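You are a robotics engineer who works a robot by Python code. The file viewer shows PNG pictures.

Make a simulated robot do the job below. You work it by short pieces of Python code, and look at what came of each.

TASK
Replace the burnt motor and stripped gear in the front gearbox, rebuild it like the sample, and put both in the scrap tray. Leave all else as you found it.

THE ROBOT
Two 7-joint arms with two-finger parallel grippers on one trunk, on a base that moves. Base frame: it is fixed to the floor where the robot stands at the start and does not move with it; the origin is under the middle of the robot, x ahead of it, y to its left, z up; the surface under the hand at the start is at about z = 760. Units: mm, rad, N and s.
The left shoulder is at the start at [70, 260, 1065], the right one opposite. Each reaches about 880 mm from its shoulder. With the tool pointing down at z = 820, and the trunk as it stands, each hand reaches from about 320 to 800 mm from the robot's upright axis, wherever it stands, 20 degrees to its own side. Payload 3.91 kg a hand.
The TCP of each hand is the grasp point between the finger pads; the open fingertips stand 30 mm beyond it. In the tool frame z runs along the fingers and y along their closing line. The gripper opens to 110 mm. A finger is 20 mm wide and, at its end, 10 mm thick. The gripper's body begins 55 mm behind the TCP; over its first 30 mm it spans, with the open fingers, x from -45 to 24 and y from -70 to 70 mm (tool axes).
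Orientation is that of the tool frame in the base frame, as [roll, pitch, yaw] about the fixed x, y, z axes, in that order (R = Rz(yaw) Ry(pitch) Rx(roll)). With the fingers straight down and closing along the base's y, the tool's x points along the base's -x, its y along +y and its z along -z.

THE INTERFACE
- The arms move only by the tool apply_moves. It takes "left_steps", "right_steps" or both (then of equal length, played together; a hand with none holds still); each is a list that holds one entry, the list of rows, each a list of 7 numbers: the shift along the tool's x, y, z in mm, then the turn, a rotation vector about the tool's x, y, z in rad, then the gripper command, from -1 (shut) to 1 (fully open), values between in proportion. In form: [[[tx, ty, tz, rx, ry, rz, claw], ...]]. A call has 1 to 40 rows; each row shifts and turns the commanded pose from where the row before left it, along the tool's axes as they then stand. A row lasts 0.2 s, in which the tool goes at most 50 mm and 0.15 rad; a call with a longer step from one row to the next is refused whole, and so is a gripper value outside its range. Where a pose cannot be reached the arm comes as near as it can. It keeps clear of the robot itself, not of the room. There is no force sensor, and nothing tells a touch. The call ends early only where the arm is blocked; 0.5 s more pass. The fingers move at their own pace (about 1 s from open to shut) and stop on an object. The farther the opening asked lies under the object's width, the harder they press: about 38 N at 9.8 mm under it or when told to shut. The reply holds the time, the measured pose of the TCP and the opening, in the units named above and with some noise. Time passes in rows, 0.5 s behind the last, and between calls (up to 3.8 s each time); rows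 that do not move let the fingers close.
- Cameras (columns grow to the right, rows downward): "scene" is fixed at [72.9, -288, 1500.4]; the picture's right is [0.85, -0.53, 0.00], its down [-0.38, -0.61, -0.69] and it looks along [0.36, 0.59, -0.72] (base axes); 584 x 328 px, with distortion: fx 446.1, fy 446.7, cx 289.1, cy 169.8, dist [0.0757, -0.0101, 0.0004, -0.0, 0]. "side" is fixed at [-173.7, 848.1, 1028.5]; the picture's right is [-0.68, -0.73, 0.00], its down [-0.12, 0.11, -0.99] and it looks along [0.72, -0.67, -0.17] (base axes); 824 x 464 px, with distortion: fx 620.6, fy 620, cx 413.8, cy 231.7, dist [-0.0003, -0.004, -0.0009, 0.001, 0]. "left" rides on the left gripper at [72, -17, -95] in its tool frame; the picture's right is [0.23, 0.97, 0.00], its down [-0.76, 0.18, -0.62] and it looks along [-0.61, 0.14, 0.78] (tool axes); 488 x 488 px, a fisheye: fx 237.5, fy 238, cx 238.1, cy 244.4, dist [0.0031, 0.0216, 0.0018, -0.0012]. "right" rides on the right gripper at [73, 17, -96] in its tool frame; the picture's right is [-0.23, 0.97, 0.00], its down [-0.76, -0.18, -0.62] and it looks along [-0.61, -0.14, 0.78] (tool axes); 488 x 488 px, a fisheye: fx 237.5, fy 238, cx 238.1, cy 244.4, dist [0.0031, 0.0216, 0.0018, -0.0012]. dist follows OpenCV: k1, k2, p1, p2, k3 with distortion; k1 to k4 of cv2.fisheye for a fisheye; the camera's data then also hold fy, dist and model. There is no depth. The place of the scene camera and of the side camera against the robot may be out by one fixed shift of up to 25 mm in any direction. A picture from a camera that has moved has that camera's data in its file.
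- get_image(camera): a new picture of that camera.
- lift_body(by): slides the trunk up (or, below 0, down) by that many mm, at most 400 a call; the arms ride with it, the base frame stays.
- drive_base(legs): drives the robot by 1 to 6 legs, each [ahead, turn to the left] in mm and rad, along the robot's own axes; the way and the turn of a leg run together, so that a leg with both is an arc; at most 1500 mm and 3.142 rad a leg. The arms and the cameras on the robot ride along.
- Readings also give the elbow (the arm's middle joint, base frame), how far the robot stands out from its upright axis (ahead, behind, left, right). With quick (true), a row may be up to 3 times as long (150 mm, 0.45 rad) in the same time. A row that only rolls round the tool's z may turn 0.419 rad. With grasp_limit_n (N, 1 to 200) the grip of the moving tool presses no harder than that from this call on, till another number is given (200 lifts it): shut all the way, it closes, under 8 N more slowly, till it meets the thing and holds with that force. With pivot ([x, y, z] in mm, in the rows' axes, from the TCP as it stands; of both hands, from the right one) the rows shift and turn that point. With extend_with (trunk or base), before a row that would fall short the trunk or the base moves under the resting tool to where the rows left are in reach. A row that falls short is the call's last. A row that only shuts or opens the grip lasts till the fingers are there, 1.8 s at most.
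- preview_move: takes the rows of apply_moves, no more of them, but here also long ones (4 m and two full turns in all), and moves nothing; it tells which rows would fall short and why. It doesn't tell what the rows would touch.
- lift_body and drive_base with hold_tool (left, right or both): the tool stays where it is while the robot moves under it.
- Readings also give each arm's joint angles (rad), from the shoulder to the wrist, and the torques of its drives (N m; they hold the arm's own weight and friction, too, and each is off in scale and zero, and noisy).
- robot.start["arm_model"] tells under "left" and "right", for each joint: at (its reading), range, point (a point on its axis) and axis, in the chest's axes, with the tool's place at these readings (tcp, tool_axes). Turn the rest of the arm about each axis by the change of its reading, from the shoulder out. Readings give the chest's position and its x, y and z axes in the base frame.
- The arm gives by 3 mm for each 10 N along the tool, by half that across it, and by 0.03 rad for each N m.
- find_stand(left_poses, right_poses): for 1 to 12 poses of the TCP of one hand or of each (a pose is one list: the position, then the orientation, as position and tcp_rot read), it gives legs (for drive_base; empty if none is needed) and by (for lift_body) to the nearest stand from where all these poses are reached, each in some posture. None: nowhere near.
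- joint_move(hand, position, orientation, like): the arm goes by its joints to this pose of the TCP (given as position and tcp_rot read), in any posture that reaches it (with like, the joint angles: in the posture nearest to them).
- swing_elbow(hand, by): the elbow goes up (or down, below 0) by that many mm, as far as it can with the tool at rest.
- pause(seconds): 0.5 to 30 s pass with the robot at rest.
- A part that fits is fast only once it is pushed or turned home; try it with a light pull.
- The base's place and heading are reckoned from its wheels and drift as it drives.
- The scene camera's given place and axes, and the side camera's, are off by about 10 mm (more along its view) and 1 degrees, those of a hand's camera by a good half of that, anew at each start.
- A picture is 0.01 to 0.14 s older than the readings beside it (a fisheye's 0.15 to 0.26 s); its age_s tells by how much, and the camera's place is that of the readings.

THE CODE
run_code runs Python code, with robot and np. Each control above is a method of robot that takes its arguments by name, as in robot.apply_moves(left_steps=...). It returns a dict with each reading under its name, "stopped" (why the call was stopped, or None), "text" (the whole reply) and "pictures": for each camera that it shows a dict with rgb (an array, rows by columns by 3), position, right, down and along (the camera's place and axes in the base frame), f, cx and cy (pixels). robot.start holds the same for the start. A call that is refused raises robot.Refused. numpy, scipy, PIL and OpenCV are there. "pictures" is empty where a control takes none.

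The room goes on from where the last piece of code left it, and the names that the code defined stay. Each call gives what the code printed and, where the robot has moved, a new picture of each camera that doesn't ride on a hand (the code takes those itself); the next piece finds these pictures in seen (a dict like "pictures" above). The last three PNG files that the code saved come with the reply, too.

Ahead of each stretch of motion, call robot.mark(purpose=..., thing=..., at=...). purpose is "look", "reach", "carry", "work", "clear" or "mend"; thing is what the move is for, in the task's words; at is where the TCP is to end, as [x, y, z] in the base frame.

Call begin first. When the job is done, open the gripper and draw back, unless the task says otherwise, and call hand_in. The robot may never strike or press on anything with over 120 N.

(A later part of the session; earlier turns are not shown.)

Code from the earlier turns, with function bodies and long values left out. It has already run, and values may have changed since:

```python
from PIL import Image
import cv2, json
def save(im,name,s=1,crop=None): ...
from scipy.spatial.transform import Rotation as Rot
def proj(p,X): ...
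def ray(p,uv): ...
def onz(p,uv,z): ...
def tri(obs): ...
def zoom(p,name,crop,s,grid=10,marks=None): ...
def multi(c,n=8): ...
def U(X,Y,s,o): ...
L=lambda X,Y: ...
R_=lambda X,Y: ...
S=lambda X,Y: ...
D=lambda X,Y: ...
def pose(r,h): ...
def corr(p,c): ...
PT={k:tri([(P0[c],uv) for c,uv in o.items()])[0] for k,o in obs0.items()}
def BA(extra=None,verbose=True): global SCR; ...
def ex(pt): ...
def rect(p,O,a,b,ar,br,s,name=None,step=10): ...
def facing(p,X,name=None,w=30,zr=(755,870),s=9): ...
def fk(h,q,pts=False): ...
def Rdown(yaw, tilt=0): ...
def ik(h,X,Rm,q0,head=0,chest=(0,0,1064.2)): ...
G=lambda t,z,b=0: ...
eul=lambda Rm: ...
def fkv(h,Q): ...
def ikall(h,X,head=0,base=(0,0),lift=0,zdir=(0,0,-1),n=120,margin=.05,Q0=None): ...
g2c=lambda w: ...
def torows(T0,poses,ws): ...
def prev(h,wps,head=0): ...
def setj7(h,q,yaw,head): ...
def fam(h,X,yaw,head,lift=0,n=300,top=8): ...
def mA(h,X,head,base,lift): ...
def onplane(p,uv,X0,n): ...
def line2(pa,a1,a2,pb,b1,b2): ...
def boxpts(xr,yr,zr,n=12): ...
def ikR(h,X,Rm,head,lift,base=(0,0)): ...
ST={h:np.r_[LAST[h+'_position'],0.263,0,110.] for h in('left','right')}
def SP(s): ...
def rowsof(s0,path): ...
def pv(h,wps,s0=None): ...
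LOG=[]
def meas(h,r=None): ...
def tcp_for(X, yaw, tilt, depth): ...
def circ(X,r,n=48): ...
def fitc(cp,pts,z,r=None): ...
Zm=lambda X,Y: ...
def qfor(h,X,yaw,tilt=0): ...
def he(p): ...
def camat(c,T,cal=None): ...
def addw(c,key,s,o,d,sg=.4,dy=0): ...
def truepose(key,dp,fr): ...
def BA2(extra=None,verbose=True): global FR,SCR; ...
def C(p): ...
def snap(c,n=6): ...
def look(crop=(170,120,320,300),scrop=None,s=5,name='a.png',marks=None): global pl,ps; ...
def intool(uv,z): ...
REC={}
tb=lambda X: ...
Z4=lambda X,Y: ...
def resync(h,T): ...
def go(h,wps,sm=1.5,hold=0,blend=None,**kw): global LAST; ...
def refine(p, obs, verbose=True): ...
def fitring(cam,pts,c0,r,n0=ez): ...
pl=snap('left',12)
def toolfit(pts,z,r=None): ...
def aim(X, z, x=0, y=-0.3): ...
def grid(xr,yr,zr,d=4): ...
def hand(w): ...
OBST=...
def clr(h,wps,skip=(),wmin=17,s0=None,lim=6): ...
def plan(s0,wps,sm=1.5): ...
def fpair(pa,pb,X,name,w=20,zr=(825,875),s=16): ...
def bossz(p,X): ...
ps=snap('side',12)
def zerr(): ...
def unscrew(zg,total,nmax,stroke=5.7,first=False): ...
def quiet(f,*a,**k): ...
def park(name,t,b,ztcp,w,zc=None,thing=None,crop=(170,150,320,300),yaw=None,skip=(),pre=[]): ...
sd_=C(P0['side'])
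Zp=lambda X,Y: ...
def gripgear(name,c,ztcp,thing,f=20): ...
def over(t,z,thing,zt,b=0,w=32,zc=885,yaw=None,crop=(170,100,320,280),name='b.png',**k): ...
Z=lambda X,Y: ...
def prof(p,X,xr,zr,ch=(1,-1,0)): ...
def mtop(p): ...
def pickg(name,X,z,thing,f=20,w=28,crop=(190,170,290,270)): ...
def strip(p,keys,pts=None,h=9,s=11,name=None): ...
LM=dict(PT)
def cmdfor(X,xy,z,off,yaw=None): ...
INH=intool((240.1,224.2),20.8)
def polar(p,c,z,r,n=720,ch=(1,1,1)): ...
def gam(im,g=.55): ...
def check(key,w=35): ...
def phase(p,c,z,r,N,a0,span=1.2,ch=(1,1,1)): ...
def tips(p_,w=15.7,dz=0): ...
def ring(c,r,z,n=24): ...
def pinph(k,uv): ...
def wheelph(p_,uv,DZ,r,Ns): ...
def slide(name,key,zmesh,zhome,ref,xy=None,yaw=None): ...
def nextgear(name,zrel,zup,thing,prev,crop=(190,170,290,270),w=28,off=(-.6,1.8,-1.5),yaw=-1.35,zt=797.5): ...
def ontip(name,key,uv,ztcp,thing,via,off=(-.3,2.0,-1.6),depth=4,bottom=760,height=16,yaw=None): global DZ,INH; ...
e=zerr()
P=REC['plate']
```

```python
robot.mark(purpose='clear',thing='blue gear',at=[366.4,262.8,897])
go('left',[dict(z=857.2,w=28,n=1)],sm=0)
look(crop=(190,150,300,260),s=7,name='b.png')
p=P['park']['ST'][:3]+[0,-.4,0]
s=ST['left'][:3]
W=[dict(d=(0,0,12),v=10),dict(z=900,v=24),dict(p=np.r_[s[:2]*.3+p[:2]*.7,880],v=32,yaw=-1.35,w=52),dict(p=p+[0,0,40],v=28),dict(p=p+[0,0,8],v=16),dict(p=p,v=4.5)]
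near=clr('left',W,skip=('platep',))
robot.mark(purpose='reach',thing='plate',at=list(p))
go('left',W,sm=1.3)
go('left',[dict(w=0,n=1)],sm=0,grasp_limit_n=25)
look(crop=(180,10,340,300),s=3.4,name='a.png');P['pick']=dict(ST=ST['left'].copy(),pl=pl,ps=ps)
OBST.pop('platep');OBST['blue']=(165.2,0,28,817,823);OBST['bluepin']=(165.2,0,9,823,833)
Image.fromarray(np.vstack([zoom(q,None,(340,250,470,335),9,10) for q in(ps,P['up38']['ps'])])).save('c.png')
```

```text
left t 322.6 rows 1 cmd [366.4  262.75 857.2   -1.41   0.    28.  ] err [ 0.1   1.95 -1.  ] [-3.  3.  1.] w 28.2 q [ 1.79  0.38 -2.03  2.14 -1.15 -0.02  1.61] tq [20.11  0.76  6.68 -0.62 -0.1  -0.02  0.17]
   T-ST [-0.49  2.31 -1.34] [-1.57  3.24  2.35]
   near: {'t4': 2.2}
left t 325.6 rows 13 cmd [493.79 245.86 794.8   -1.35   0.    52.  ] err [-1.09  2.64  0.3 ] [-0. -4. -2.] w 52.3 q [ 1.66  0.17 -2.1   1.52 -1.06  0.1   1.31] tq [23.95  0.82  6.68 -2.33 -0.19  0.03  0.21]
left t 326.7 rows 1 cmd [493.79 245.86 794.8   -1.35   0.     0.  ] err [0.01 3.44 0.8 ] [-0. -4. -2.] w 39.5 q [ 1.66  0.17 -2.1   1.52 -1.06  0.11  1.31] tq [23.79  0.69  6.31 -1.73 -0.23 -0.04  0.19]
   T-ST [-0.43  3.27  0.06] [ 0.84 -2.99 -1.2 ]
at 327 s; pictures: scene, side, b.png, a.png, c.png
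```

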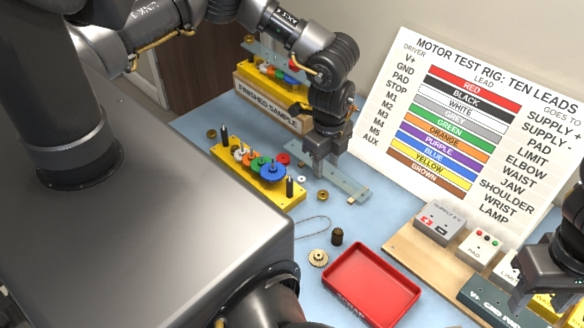

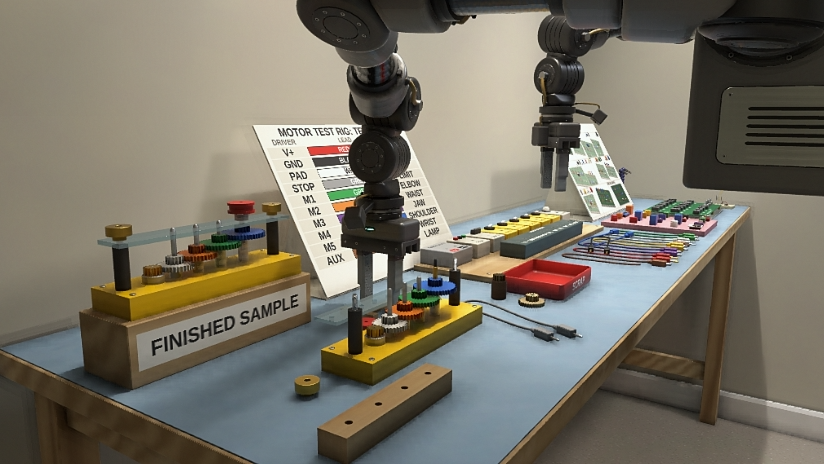

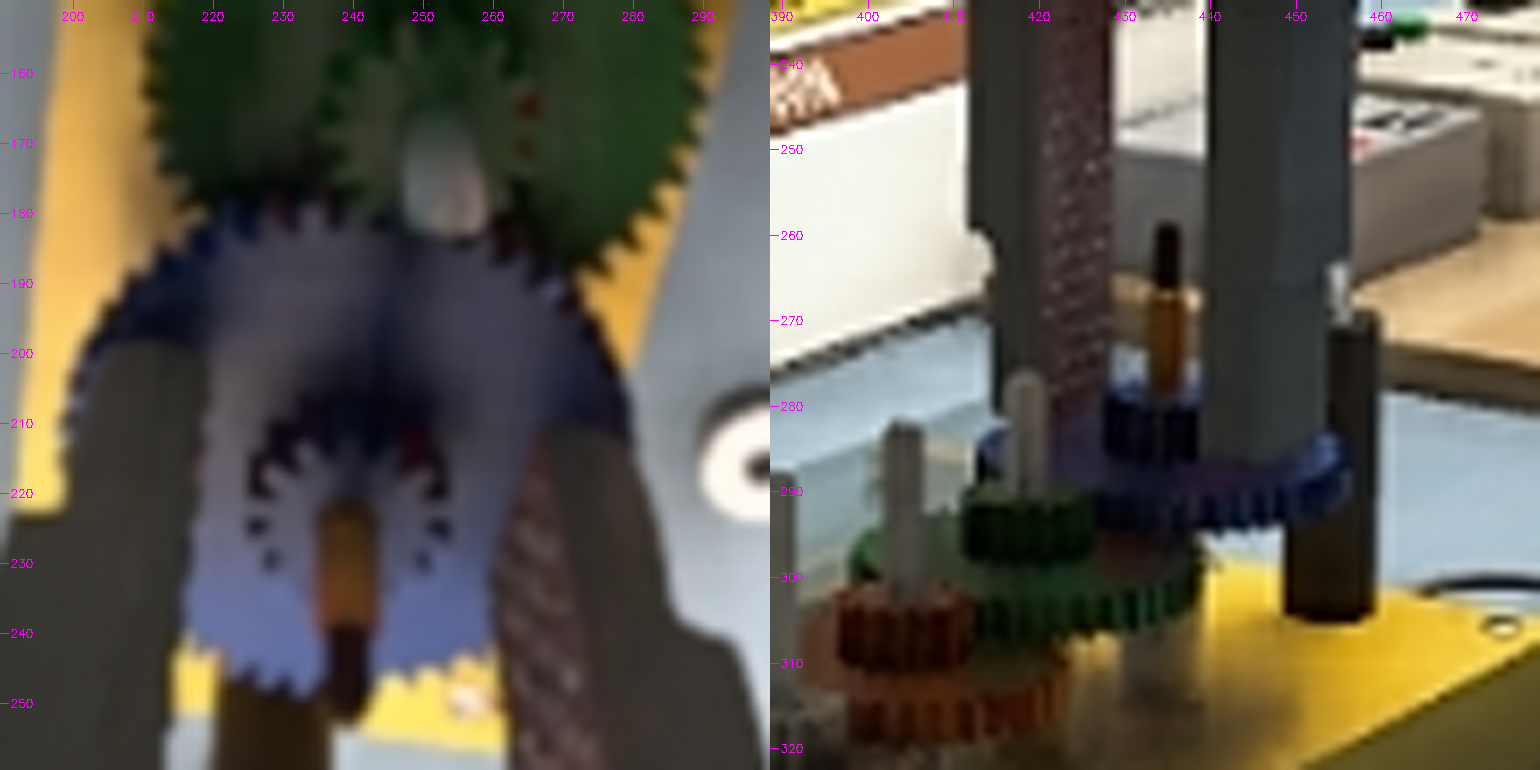

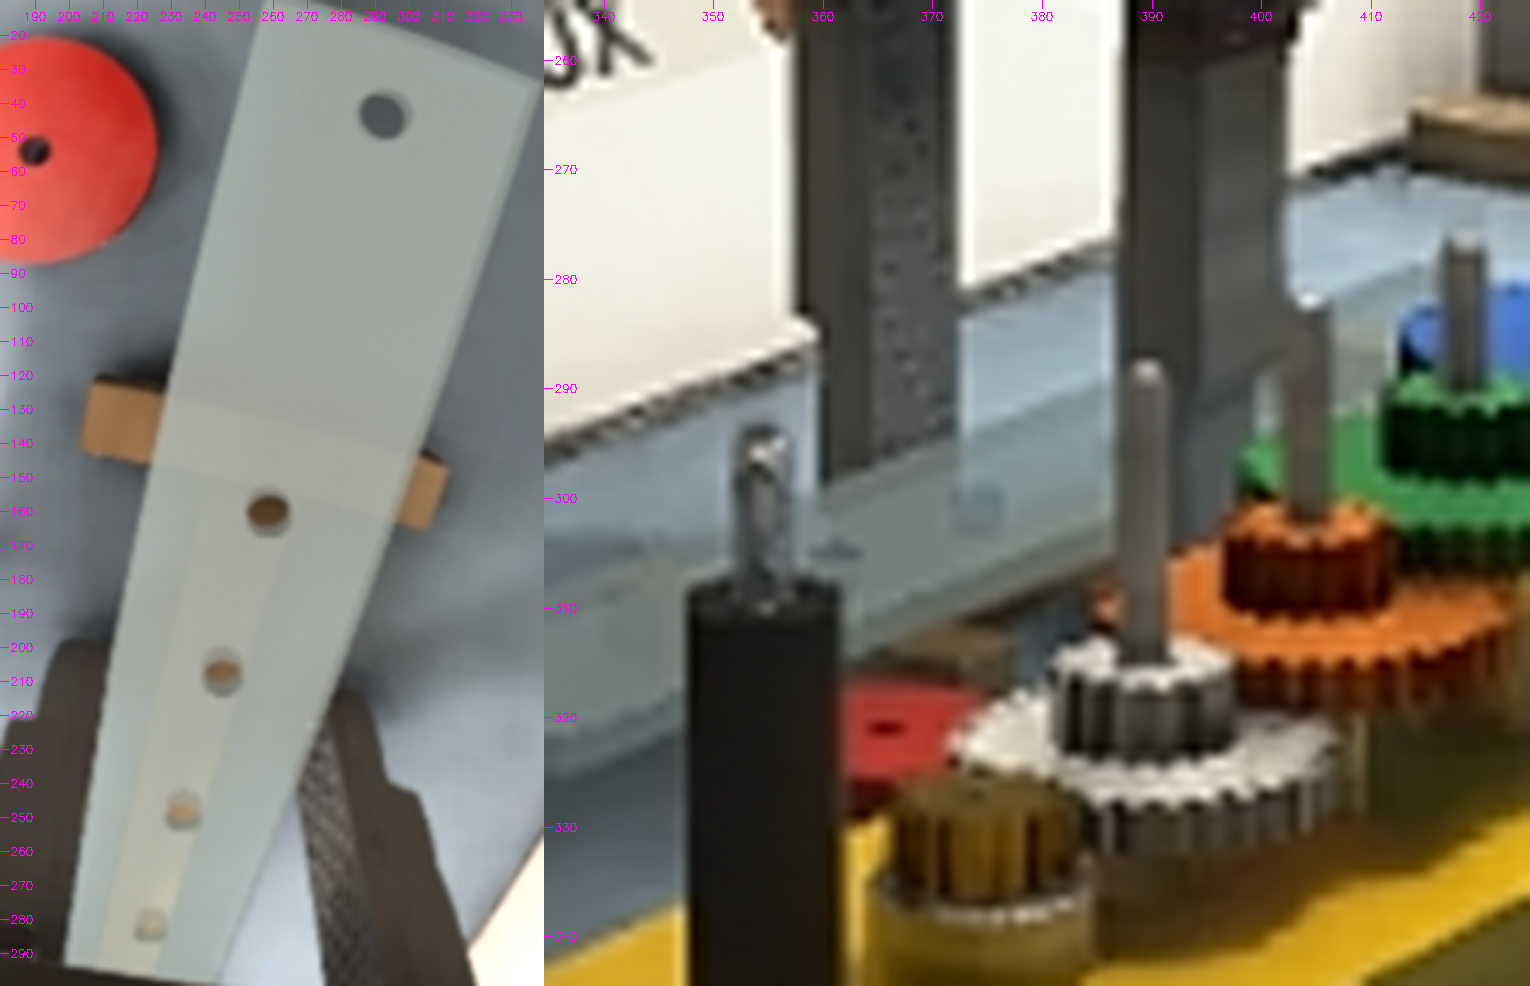

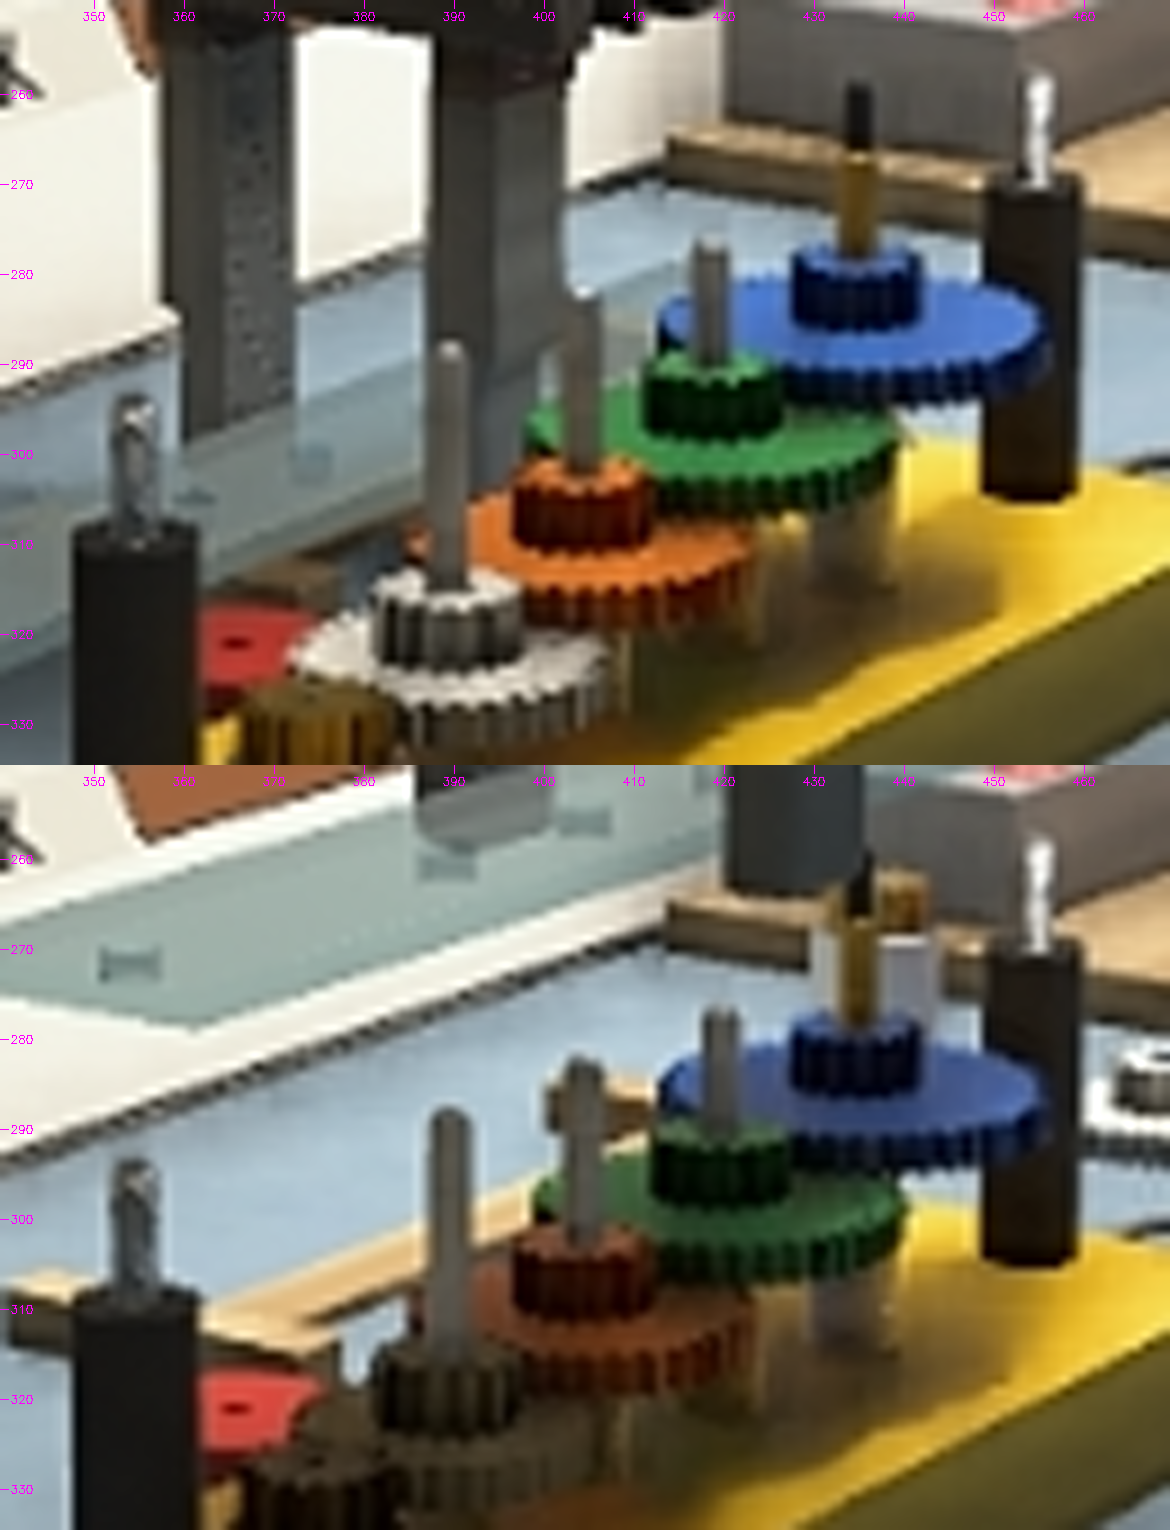

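```python
p=np.array([353.3,317.6,888.5])
s=ST['left'][:3]
W=[dict(d=(0,0,14),v=7),dict(p=np.r_[s[:2]*.92+p[:2]*.08,880],v=26),dict(p=np.r_[s[:2]*.6+p[:2]*.4,912],v=26),dict(p=p+[0,0,24],v=26),dict(p=p+[0,0,6],v=10),dict(p=p,v=4)]
clr('left',W,wmin=40)
robot.mark(purpose='carry',thing='plate',at=[p[0],p[1],860])
go('left',W,hold=2)
look(crop=(180,10,340,300),s=3.4,name='a.png',scrop=(335,235,470,320))
ks=['sNL','sFL','sL','t1','t2','t3','t4']
def st2(q): 
    z=strip(q,ks,LM,h=11,s=10).astype(float);return z
Image.fromarray(np.vstack([strip(q,ks,LM,h=11,s=10) for q in(pl,P['pl'],P['up8']['pl'],P['up38']['pl'])])).save('b.png')
Image.fromarray(np.vstack([zoom(q,None,(325,230,480,315),8,10) for q in(ps,P['up38']['ps'])])).save('c.png')
```

```text
near: {}
left t 330.4 rows 18 cmd [353.3  317.6  888.5   -1.35   0.     0.  ] err [ 0.   2.8 -1.3] [-1. -2. -2.] w 39.5 q [ 1.87  0.55 -2.03  2.21 -1.18  0.03  1.57] tq [19.41  0.1   6.95 -1.14 -0.18  0.02  0.21]
   T-ST [-0.51  3.14 -1.24] [ 0.81 -2.55 -1.53]
at 330 s; pictures: scene, side, b.png, c.png
```

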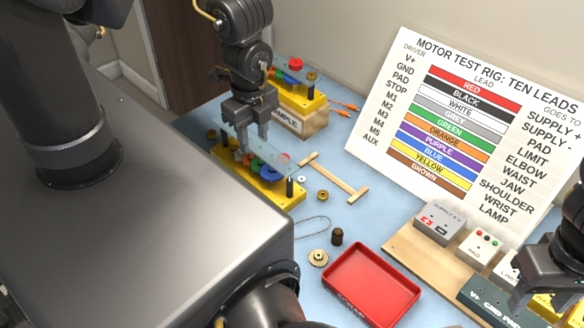

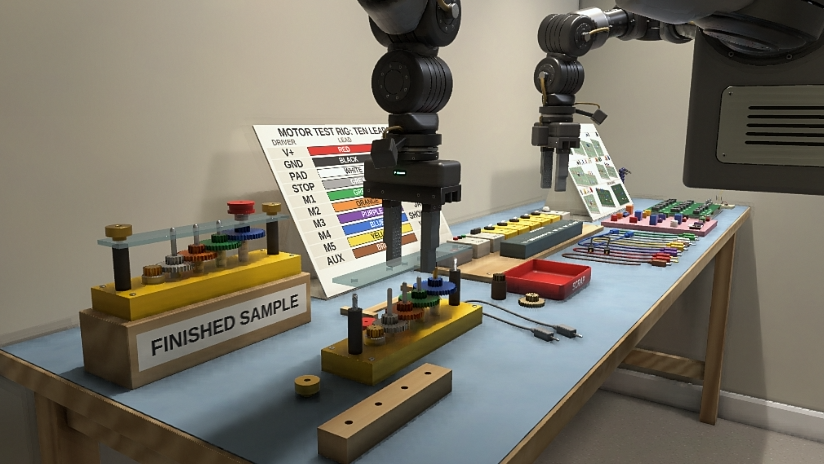

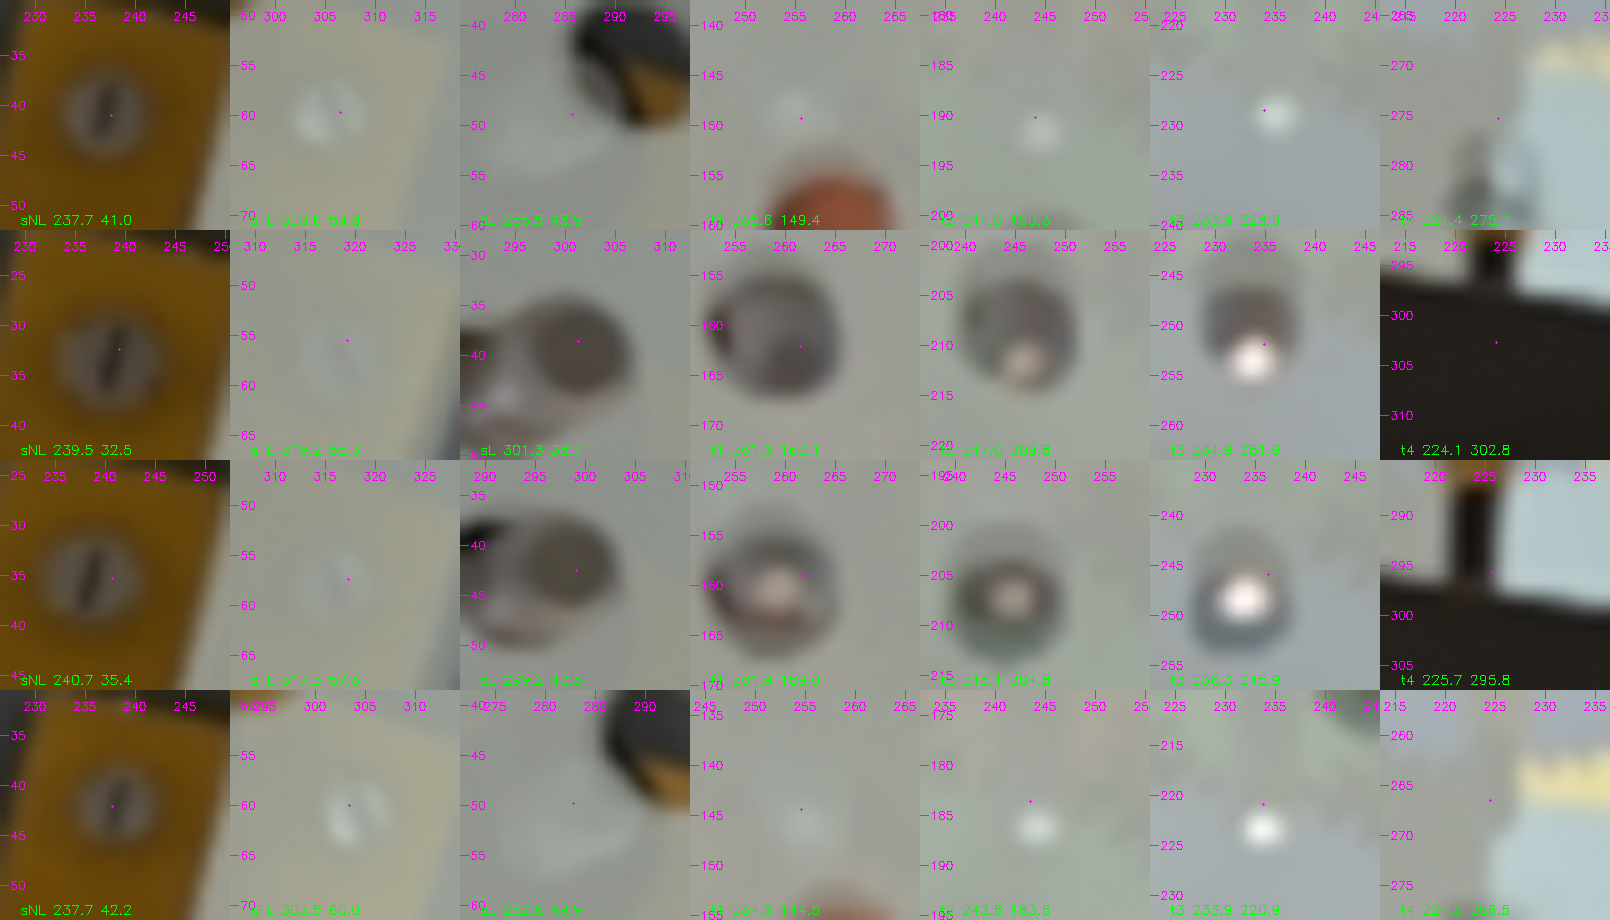

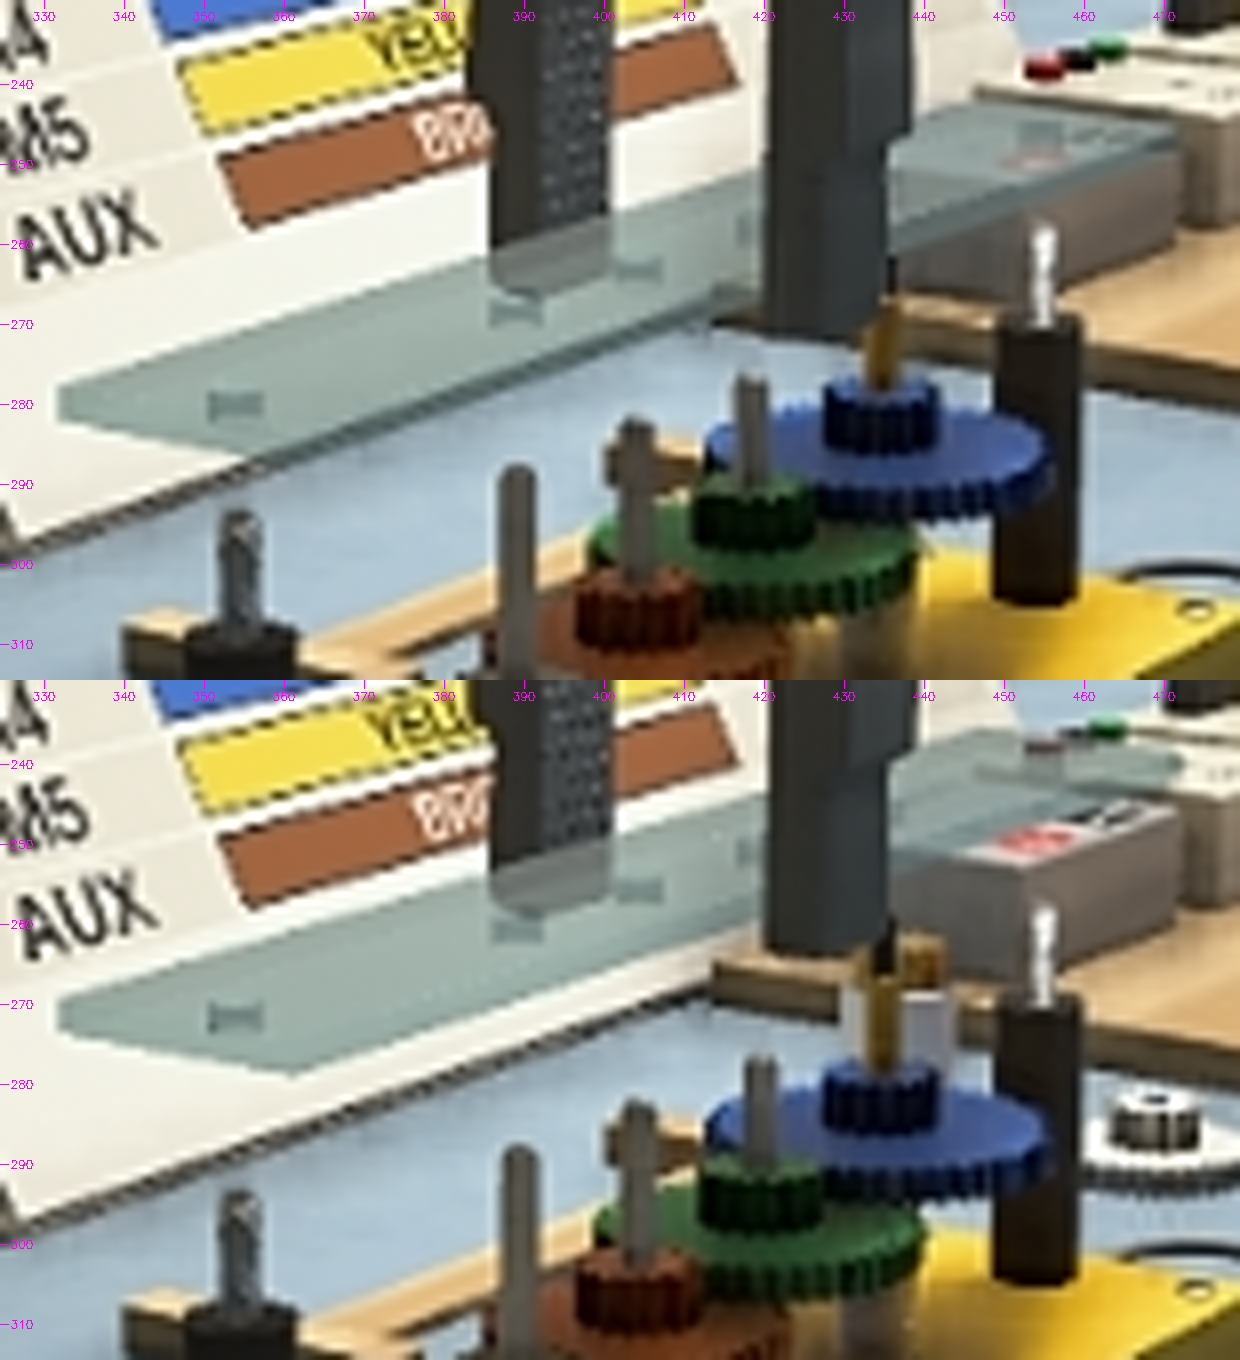

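```python
t,A=refine(pl,[(PT['sNL'],(237.0,40.5)),(PT['sFL'],(305.5,60.1)),(LM['t1'],(254.7,148.8)),(LM['t2'],(244.4,190.6))])
q=P['up8']['pl'];t8,A8=refine(q,[(PT['sNL'],(238.6,35.7)),(PT['sFL'],(315.7,57.8)),(LM['sL'],(298.2,42.0)),(LM['t1'],(259.2,160.1)),(LM['t2'],(245.8,207.2)),(LM['t3'],(233.9,248.3))])
print(t,t8,Rot.from_matrix(A@A8.T).as_rotvec()*1000)
print('t3 tip now',tb(onz(C(pl),np.array([235.0,229.0]),841.6)),tri([(C(pl),np.array([235.0,229.0])),(sd_,np.array([418.4,276.8]))]))
Hs=[(292.7,43.8),(258.5,160.2),(245,208),(233.4,248.5),(223.7,282)]
def sh(a,b,u,h=10):
    x,y=int(round(u[0])),int(round(u[1]));f=lambda p_:cv2.resize(p_['rgb'][y-h:y+h+1,x-h:x+h+1],None,fx=9,fy=9,interpolation=cv2.INTER_CUBIC)
    return np.vstack([f(a),f(b)])
Image.fromarray(np.hstack([np.vstack([zoom(q_,None,(u[0]-10,u[1]-10,u[0]+11,u[1]+11),13,5,marks=[u])[:260,:260] for q_ in(pl,P['pick']['pl'],P['up38']['pl'])]) for u in Hs])).save('a.png')
for u in Hs: 
    h_=intool(u,22.5);print(h_,tb(t+A@h_),tb(t8+A8@h_))
```

```text
refine [ 0.29  0.06  0.05  0.54 -0.55 -0.74] res [ 0.08  0.48  0.51 -0.47  0.38  0.42 -0.84 -0.45] true-ST [-0.22  3.2  -1.18]
   refine [ 1.13  0.88 -1.76  0.78 -0.71  1.11] res [ 0.18 -0.26  0.47 -0.21 -0.99  0.44  0.48  0.46  0.05 -0.5   0.32 -0.38] true-ST [-0.32  1.81 -4.69]
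[353.08 320.8  887.32] [352.69 319.84 863.6 ] [-1.7  -0.74 -2.92]
t3 tip now [129.04   1.23 841.6 ] (array([359.22, 300.1 , 841.29]), [array([ 0.4, -0.3]), array([ 0.3, -0.1])])
[108.55   0.01  22.5 ] [ -1.14   0.6  864.88] [ -0.33  -0.31 841.37]
[43.69 -0.09 22.5 ] [ 63.71   0.27 864.84] [ 64.52  -0.45 841.21]
[11.87  0.08 22.5 ] [ 95.53   0.32 864.82] [ 96.35  -0.31 841.13]
[-21.71   0.09  22.5 ] [129.11   0.21 864.8 ] [129.93  -0.32 841.05]
[-58.01  -0.02  22.5 ] [165.41  -0.03 864.78] [166.22  -0.46 840.96]
at 330 s; pictures: a.png
```

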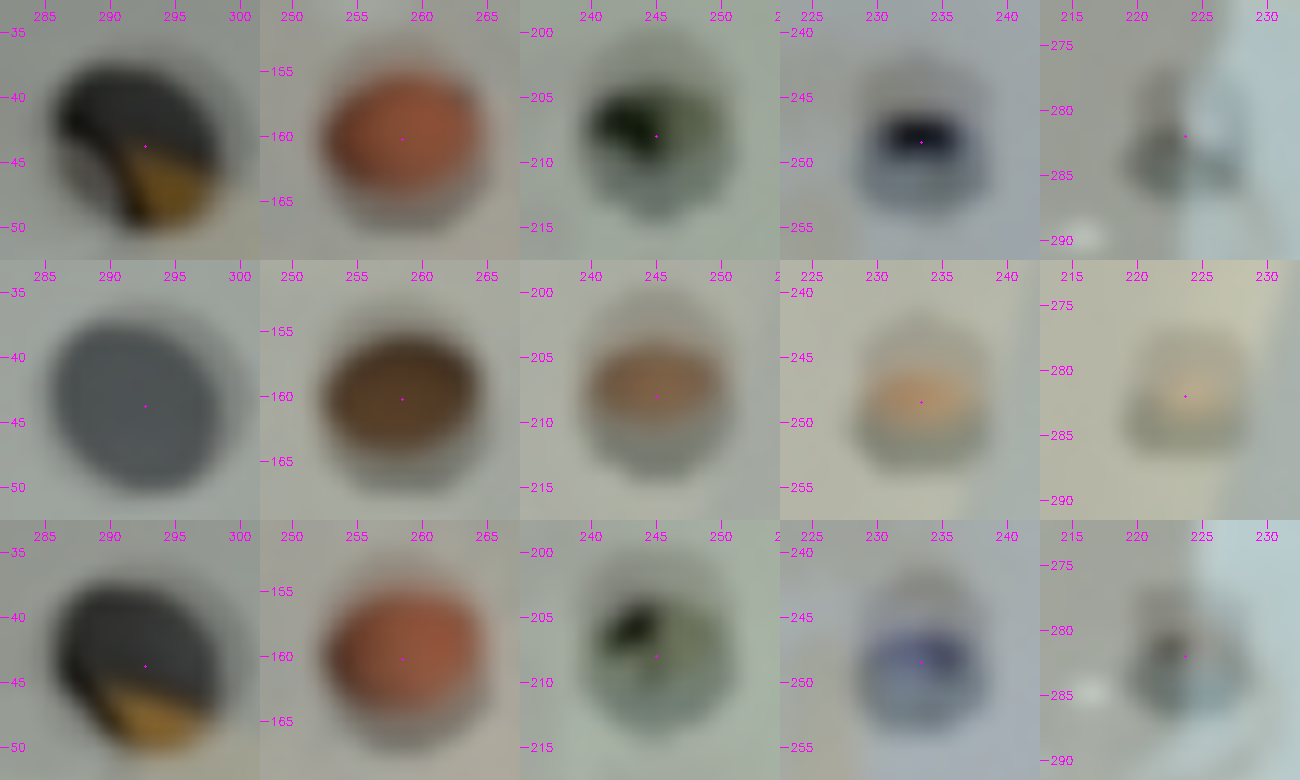

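```python
robot.mark(purpose='work',thing='plate',at=[353.4,317.6,860])
ok=True
for z in(880.5,872.5,864.5):
    go('left',[dict(p=[353.4,317.6,z],v=3)],sm=.6)
    e=zerr();print(z,e)
    if e>0.3: ok=False;break
look(crop=(180,10,340,300),s=3.4,name='a.png',scrop=(335,235,470,320))
Image.fromarray(np.vstack([strip(q,ks,LM,h=11,s=10) for q in(pl,P['pl'],P['up8']['pl'])])).save('b.png')
Image.fromarray(np.vstack([zoom(q,None,(325,240,480,325),8,10) for q in(ps,P['ps'])])).save('c.png')
```

```text
left t 331.5 rows 4 cmd [353.4  317.6  880.5   -1.35   0.     0.  ] err [ 0.   1.2 -1.3] [-1. -2. -2.] w 39.5 q [ 1.85  0.55 -2.03  2.2  -1.18  0.01  1.56] tq [18.86 -0.47  6.61 -1.11 -0.18 -0.12  0.21]
880.5 -1.0560470274826912
left t 332.8 rows 4 cmd [353.4  317.6  872.5   -1.35   0.     0.  ] err [-0.5  2.2 -0.4] [ 1. -1. -2.] w 39.5 q [ 1.85  0.54 -2.05  2.2  -1.16 -0.    1.56] tq [19.93 -0.4   6.91 -1.07 -0.08  0.08  0.21]
872.5 -0.7495704538414429
left t 334.0 rows 4 cmd [353.4  317.6  864.5   -1.35   0.     0.  ] err [-1.6  1.5 -2. ] [ 1. -1. -2.] w 39.5 q [ 1.83  0.54 -2.06  2.19 -1.16 -0.02  1.55] tq [18.82 -0.08  6.46 -0.96 -0.07 -0.14  0.19]
864.5 -1.1615627963313955
   T-ST [-0.93  1.77 -1.16] [ 2.23 -2.47 -0.5 ]
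at 334 s; pictures: scene, side, b.png, c.png
```

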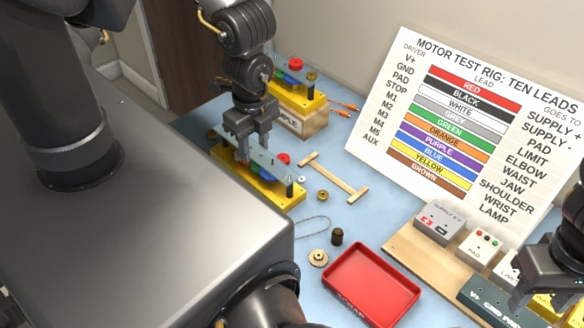

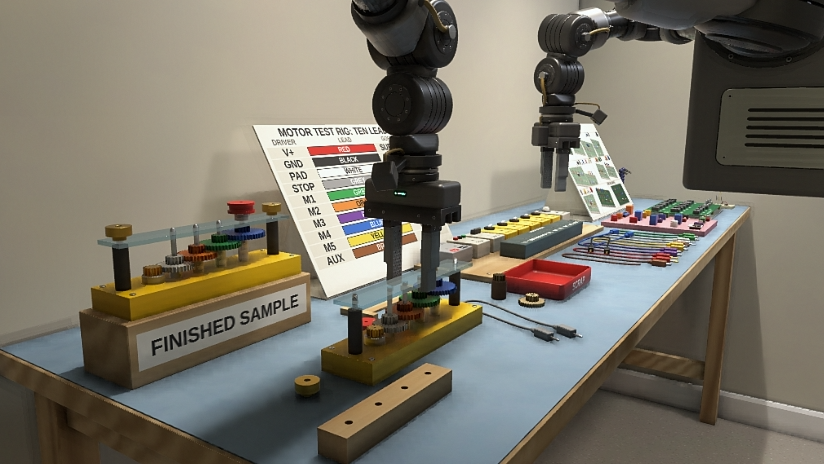

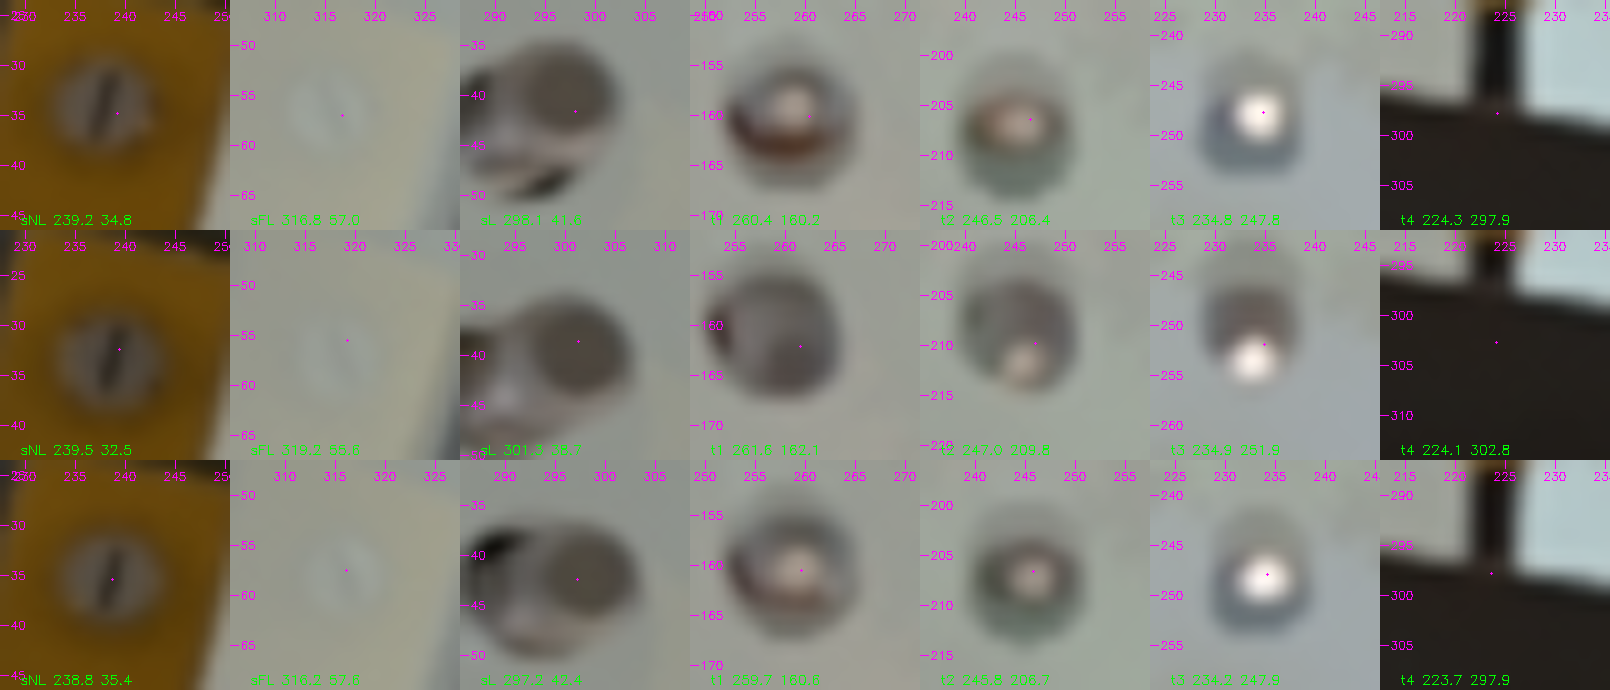

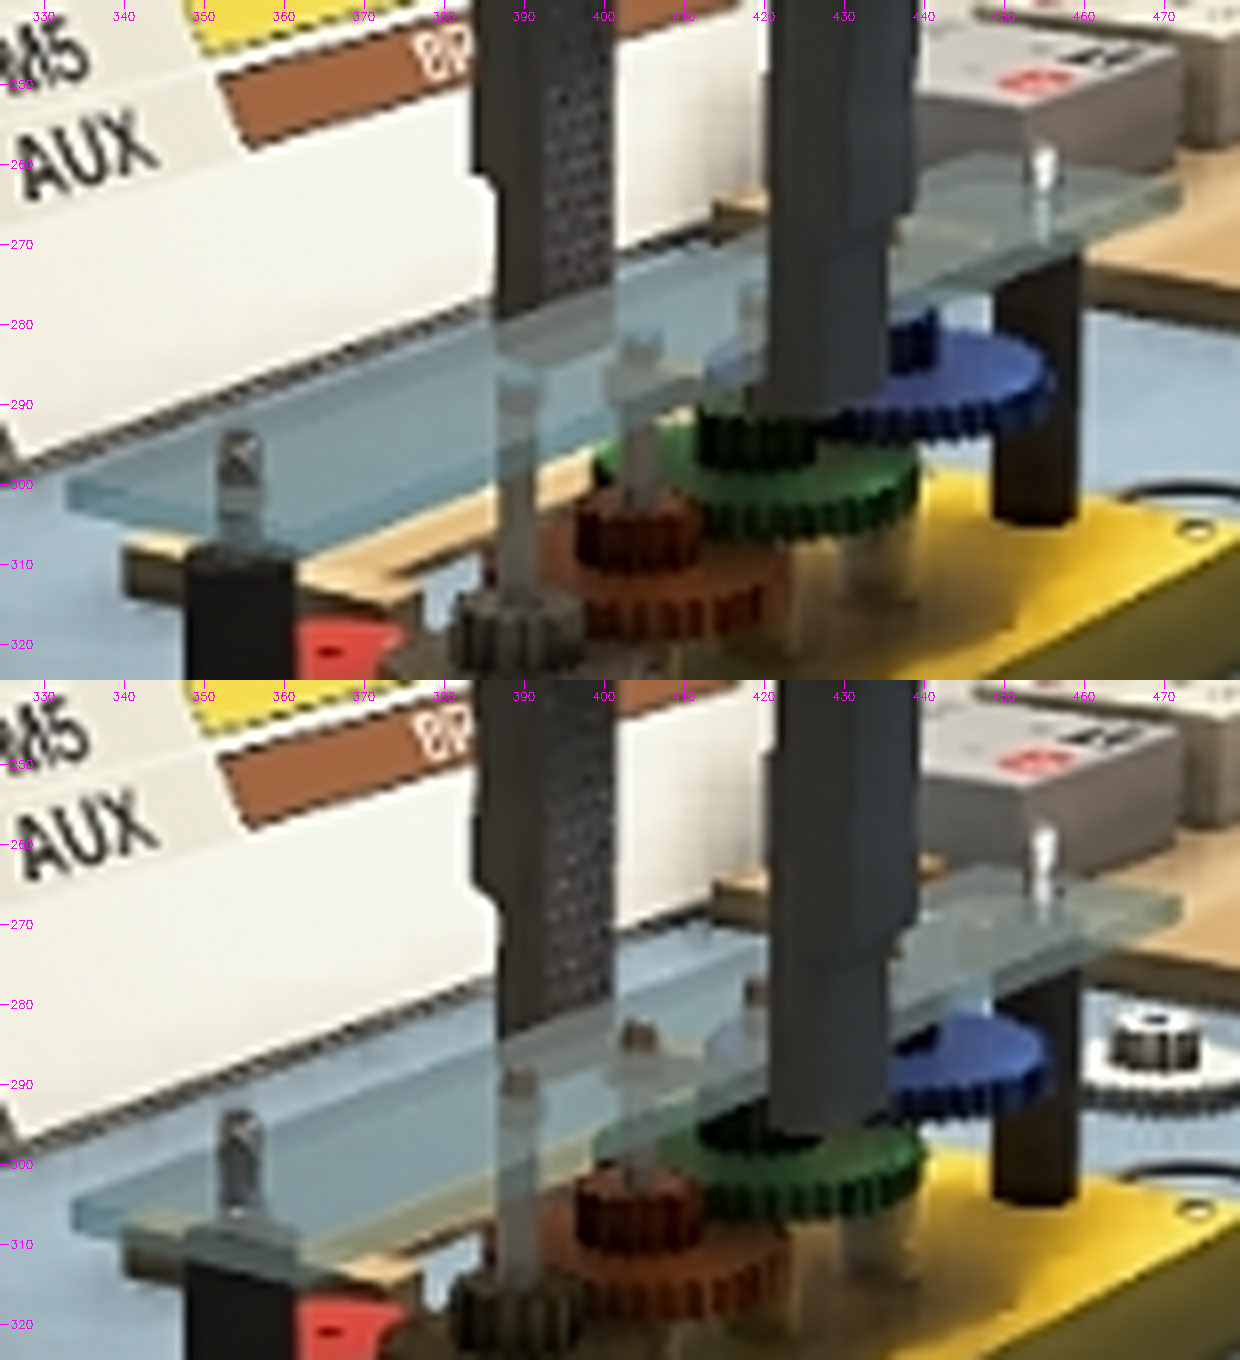

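```python
go('left',[dict(p=[353.4,317.9,858],v=2.6)],sm=.6)
robot.mark(purpose='clear',thing='plate',at=[353.4,317.9,900])
go('left',[dict(z=860,w=52,n=1)],sm=0)
look(crop=(180,10,340,300),s=3.4,name='a.png',scrop=(335,235,470,320));P['home']=dict(ST=ST['left'].copy(),pl=pl,ps=ps)
Image.fromarray(np.vstack([zoom(q,None,(325,240,480,325),8,10) for q in(ps,P['ps'])])).save('c.png')
OBST['plate']=(-14,232,-20,20,833,838)
for i,(h,s,r) in enumerate(LOG):
    if h=='left' and 70<r['time']<186:
        p,Rm=pose(r,h);print(i,r['time'],s.round(2),(p-s[:3]).round(1),r['left_grip_width'],'j7',r['left_joint angles'][6],'tq7',r['left_joint torques'][6],'dyaw',round(Rot.from_matrix(Rm@SP(s)[1].T).as_rotvec()[2],3))
N1,N2=REC['nutR'],REC['nutL']
Image.fromarray(np.hstack([gam(zoom(q,None,(195,170,290,270),4.5,10),.7) for q in(N1['off']['pl'],N1['park']['pl'],N2['off']['pl'],N2['park']['pl'])])).save('b.png')
```

```text
left t 334.9 rows 4 cmd [353.4  317.9  858.    -1.35   0.     0.  ] err [ 0.3  1.5 -0.3] [-0. -4. -2.] w 39.5 q [ 1.81  0.54 -2.06  2.19 -1.15 -0.04  1.55] tq [17.41 -0.17  6.14 -1.16  0.   -0.09  0.15]
left t 335.6 rows 1 cmd [353.4  317.9  860.    -1.35   0.    52.  ] err [ 0.   1.7 -1. ] [-0. -4. -2.] w 52.3 q [ 1.82  0.54 -2.06  2.19 -1.15 -0.03  1.55] tq [19.6   0.21  6.71 -1.02 -0.16 -0.01  0.2 ]
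   T-ST [-0.58  2.01 -1.22] [ 0.04 -3.62 -1.23]
31 74.8 [376.9 212.4 890.1  -5.9   0.   42. ] [ 0.5  0.8 -0.7] 41.8 j7 -2.733 tq7 0.27 dyaw -0.003
32 76.1 [377.05 211.51 873.53  -5.9    0.    38.  ] [-1.   2.8 -1.2] 38.3 j7 -2.738 tq7 0.25 dyaw -0.001
33 77.1 [377.05 211.51 873.53  -5.9    0.     0.  ] [-0.2  0.6 -0.7] 24.4 j7 -2.738 tq7 0.17 dyaw -0.0
34 78.6 [377.05 211.51 873.53  -4.3    0.     0.  ] [ 1.1  0.6 -1.2] 24.4 j7 -1.148 tq7 0.25 dyaw -0.0
35 79.2 [377.05 211.51 876.53  -4.3    0.     0.  ] [ 1.1  0.6 -4.2] 24.4 j7 -1.147 tq7 0.13 dyaw -0.0
36 80.5 [377.05 211.51 876.53  -2.73   0.     0.  ] [ 0.8  2.  -3.9] 24.4 j7 0.408 tq7 0.27 dyaw -0.002
37 82.0 [377.05 211.51 876.53  -0.33   0.     0.  ] [-0.5  1.8 -4. ] 24.5 j7 2.801 tq7 0.29 dyaw -0.001
38 86.3 [377.05 211.51 874.23  -5.98   0.    35.  ] [ 1.   2.5 -0.1] 34.6 j7 -2.819 tq7 0.23 dyaw -0.002
39 87.2 [377.05 211.51 874.23  -5.98   0.     0.  ] [ 0.6  2.8 -0.4] 24.5 j7 -2.813 tq7 0.11 dyaw 0.002
40 90.7 [377.05 211.51 875.73  -0.33   0.     0.  ] [ 0.8  2.2 -1. ] 24.5 j7 2.793 tq7 0.28 dyaw -0.0
41 91.4 [377.05 211.51 878.73  -0.33   0.     0.  ] [ 0.8  2.2 -4. ] 24.5 j7 2.794 tq7 0.13 dyaw -0.0
42 95.6 [377.05 211.51 875.4   -6.03   0.    35.  ] [-0.6  0.4 -0.7] 35.3 j7 -2.868 tq7 0.25 dyaw -0.004
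43 96.6 [377.05 211.51 875.4   -6.03   0.     0.  ] [-0.4  0.2 -0.8] 24.5 j7 -2.868 tq7 0.16 dyaw -0.004
44 100.2 [377.05 211.51 879.    -0.33   0.     0.  ] [ 0.3  2.4 -3.5] 24.5 j7 2.796 tq7 0.28 dyaw -0.002
45 104.5 [377.05 211.51 876.31  -6.03   0.    35.  ] [ 0.1  2.5 -1.3] 35.2 j7 -2.866 tq7 0.22 dyaw -0.004
46 105.4 [377.05 211.51 876.31  -6.03   0.     0.  ] [-0.6  1.6 -1.8] 24.7 j7 -2.866 tq7 0.25 dyaw -0.004
47 108.9 [377.05 211.51 879.91  -0.33   0.     0.  ] [-0.4  2.2 -3.7] 24.7 j7 2.796 tq7 0.23 dyaw 0.002
48 112.8 [377.05 211.51 877.21  -6.03   0.    35.  ] [-2.6  1.2 -1.4] 34.7 j7 -2.864 tq7 0.26 dyaw -0.003
49 113.8 [377.05 211.51 877.21  -6.03   0.     0.  ] [-0.6  1.8 -1.6] 24.9 j7 -2.868 tq7 0.27 dyaw -0.003
50 117.2 [377.05 211.51 880.81  -0.33   0.     0.  ] [-0.6  1.3 -1.6] 24.5 j7 2.8 tq7 0.1 dyaw -0.0
51 121.4 [377.05 211.51 878.12  -6.03   0.    35.  ] [ 0.7  2.1 -1.2] 34.5 j7 -2.866 tq7 0.22 dyaw -0.005
52 122.3 [377.05 211.51 878.12  -6.03   0.     0.  ] [-1.   0.7 -1.7] 24.7 j7 -2.862 tq7 0.28 dyaw -0.003
53 125.8 [377.05 211.51 881.72  -0.33   0.     0.  ] [-0.1  1.1 -0.6] 24.7 j7 2.805 tq7 0.16 dyaw -0.0
54 127.0 [377.05 211.51 897.72  -0.33   0.     0.  ] [-1.3 -0.6 -1.1] 24.7 j7 2.812 tq7 0.21 dyaw -0.002
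55 129.6 [446.36 186.25 796.4   -1.35   0.     0.  ] [-1.2  1.2 -0.2] 24.7 j7 1.59 tq7 0.16 dyaw 0.002
56 130.1 [446.36 186.25 796.4   -1.35   0.    38.  ] [-1.   1.2 -0.5] 37.6 j7 1.588 tq7 0.22 dyaw 0.002
57 135.4 [329.08 424.27 890.1   -5.4    0.    42.  ] [-1.4  1.  -1.7] 41.8 j7 -2.805 tq7 0.25 dyaw -0.002
58 136.5 [329.29 424.59 873.97  -5.4    0.    38.  ] [ 1.   0.8 -1.6] 38.7 j7 -2.817 tq7 0.13 dyaw -0.002
59 137.6 [329.29 424.59 873.97  -5.4    0.     0.  ] [ 0.1  2.1 -3.1] 24.9 j7 -2.813 tq7 0.37 dyaw 0.002
60 141.2 [329.29 424.59 877.57   0.3    0.     0.  ] [ 0.8  1.5 -4.3] 24.2 j7 2.885 tq7 0.22 dyaw 0.01
61 145.2 [329.29 424.59 874.88  -5.4    0.    35.  ] [-0.9  2.7 -1.8] 35.2 j7 -2.815 tq7 0.27 dyaw -0.0
62 146.5 [329.29 424.59 874.88  -5.4    0.     0.  ] [-1.2  1.4 -1.8] 24.0 j7 -2.815 tq7 0.16 dyaw -0.003
63 150.0 [329.29 424.59 878.48   0.3    0.     0.  ] [ 0.1  0.4 -4.7] 24.0 j7 2.883 tq7 0.26 dyaw 0.005
64 154.5 [329.29 424.59 875.79  -5.4    0.    35.  ] [-1.4  2.5 -1. ] 35.5 j7 -2.813 tq7 0.15 dyaw 0.001
65 155.6 [329.29 424.59 875.79  -5.4    0.     0.  ] [-0.1  1.  -0.4] 24.7 j7 -2.813 tq7 0.13 dyaw 0.001
66 159.0 [329.29 424.59 879.39   0.3    0.     0.  ] [ 0.3  2.4 -4.6] 24.3 j7 2.887 tq7 0.26 dyaw 0.001
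67 163.1 [329.29 424.59 876.69  -5.4    0.    35.  ] [-1.1  0.9 -2.2] 35.4 j7 -2.817 tq7 0.19 dyaw -0.006
68 164.0 [329.29 424.59 876.69  -5.4    0.     0.  ] [-1.7  0.9 -2. ] 24.5 j7 -2.808 tq7 0.23 dyaw 0.001
69 167.4 [329.29 424.59 880.29   0.3    0.     0.  ] [-0.3  0.2 -3.9] 24.6 j7 2.885 tq7 0.27 dyaw -0.0
70 171.7 [329.29 424.59 877.6   -5.4    0.    35.  ] [-0.4  1.7 -1. ] 34.7 j7 -2.82 tq7 0.19 dyaw -0.006
71 172.6 [329.29 424.59 877.6   -5.4    0.     0.  ] [ 0.1  1.8 -0.7] 24.5 j7 -2.813 tq7 0.25 dyaw 0.001
72 176.1 [329.29 424.59 881.2    0.3    0.     0.  ] [ 0.2  1.2 -1.8] 24.5 j7 2.89 tq7 0.19 dyaw 0.008
73 177.4 [329.29 424.59 897.2    0.3    0.     0.  ] [-0.5  1.   0.1] 24.5 j7 2.899 tq7 0.17 dyaw 0.004
74 179.8 [322.32 492.54 796.4   -0.55   0.     0.  ] [-0.6 -0.7 -1.1] 24.5 j7 1.707 tq7 0.15 dyaw 0.0
75 180.6 [322.32 492.54 796.4   -0.55   0.    38.  ] [-1.  -0.6 -1.1] 37.9 j7 1.707 tq7 0.19 dyaw 0.0
76 183.8 [353.44 318.42 881.1   -1.35   0.    56.  ] [0.5 2.1 0.1] 55.4 j7 1.56 tq7 0.18 dyaw -0.003
77 185.3 [353.01 318.03 860.3   -1.35   0.    50.  ] [-1.   0.5 -1.5] 50.6 j7 1.548 tq7 0.27 dyaw -0.005
at 336 s; pictures: scene, side, c.png, b.png
```

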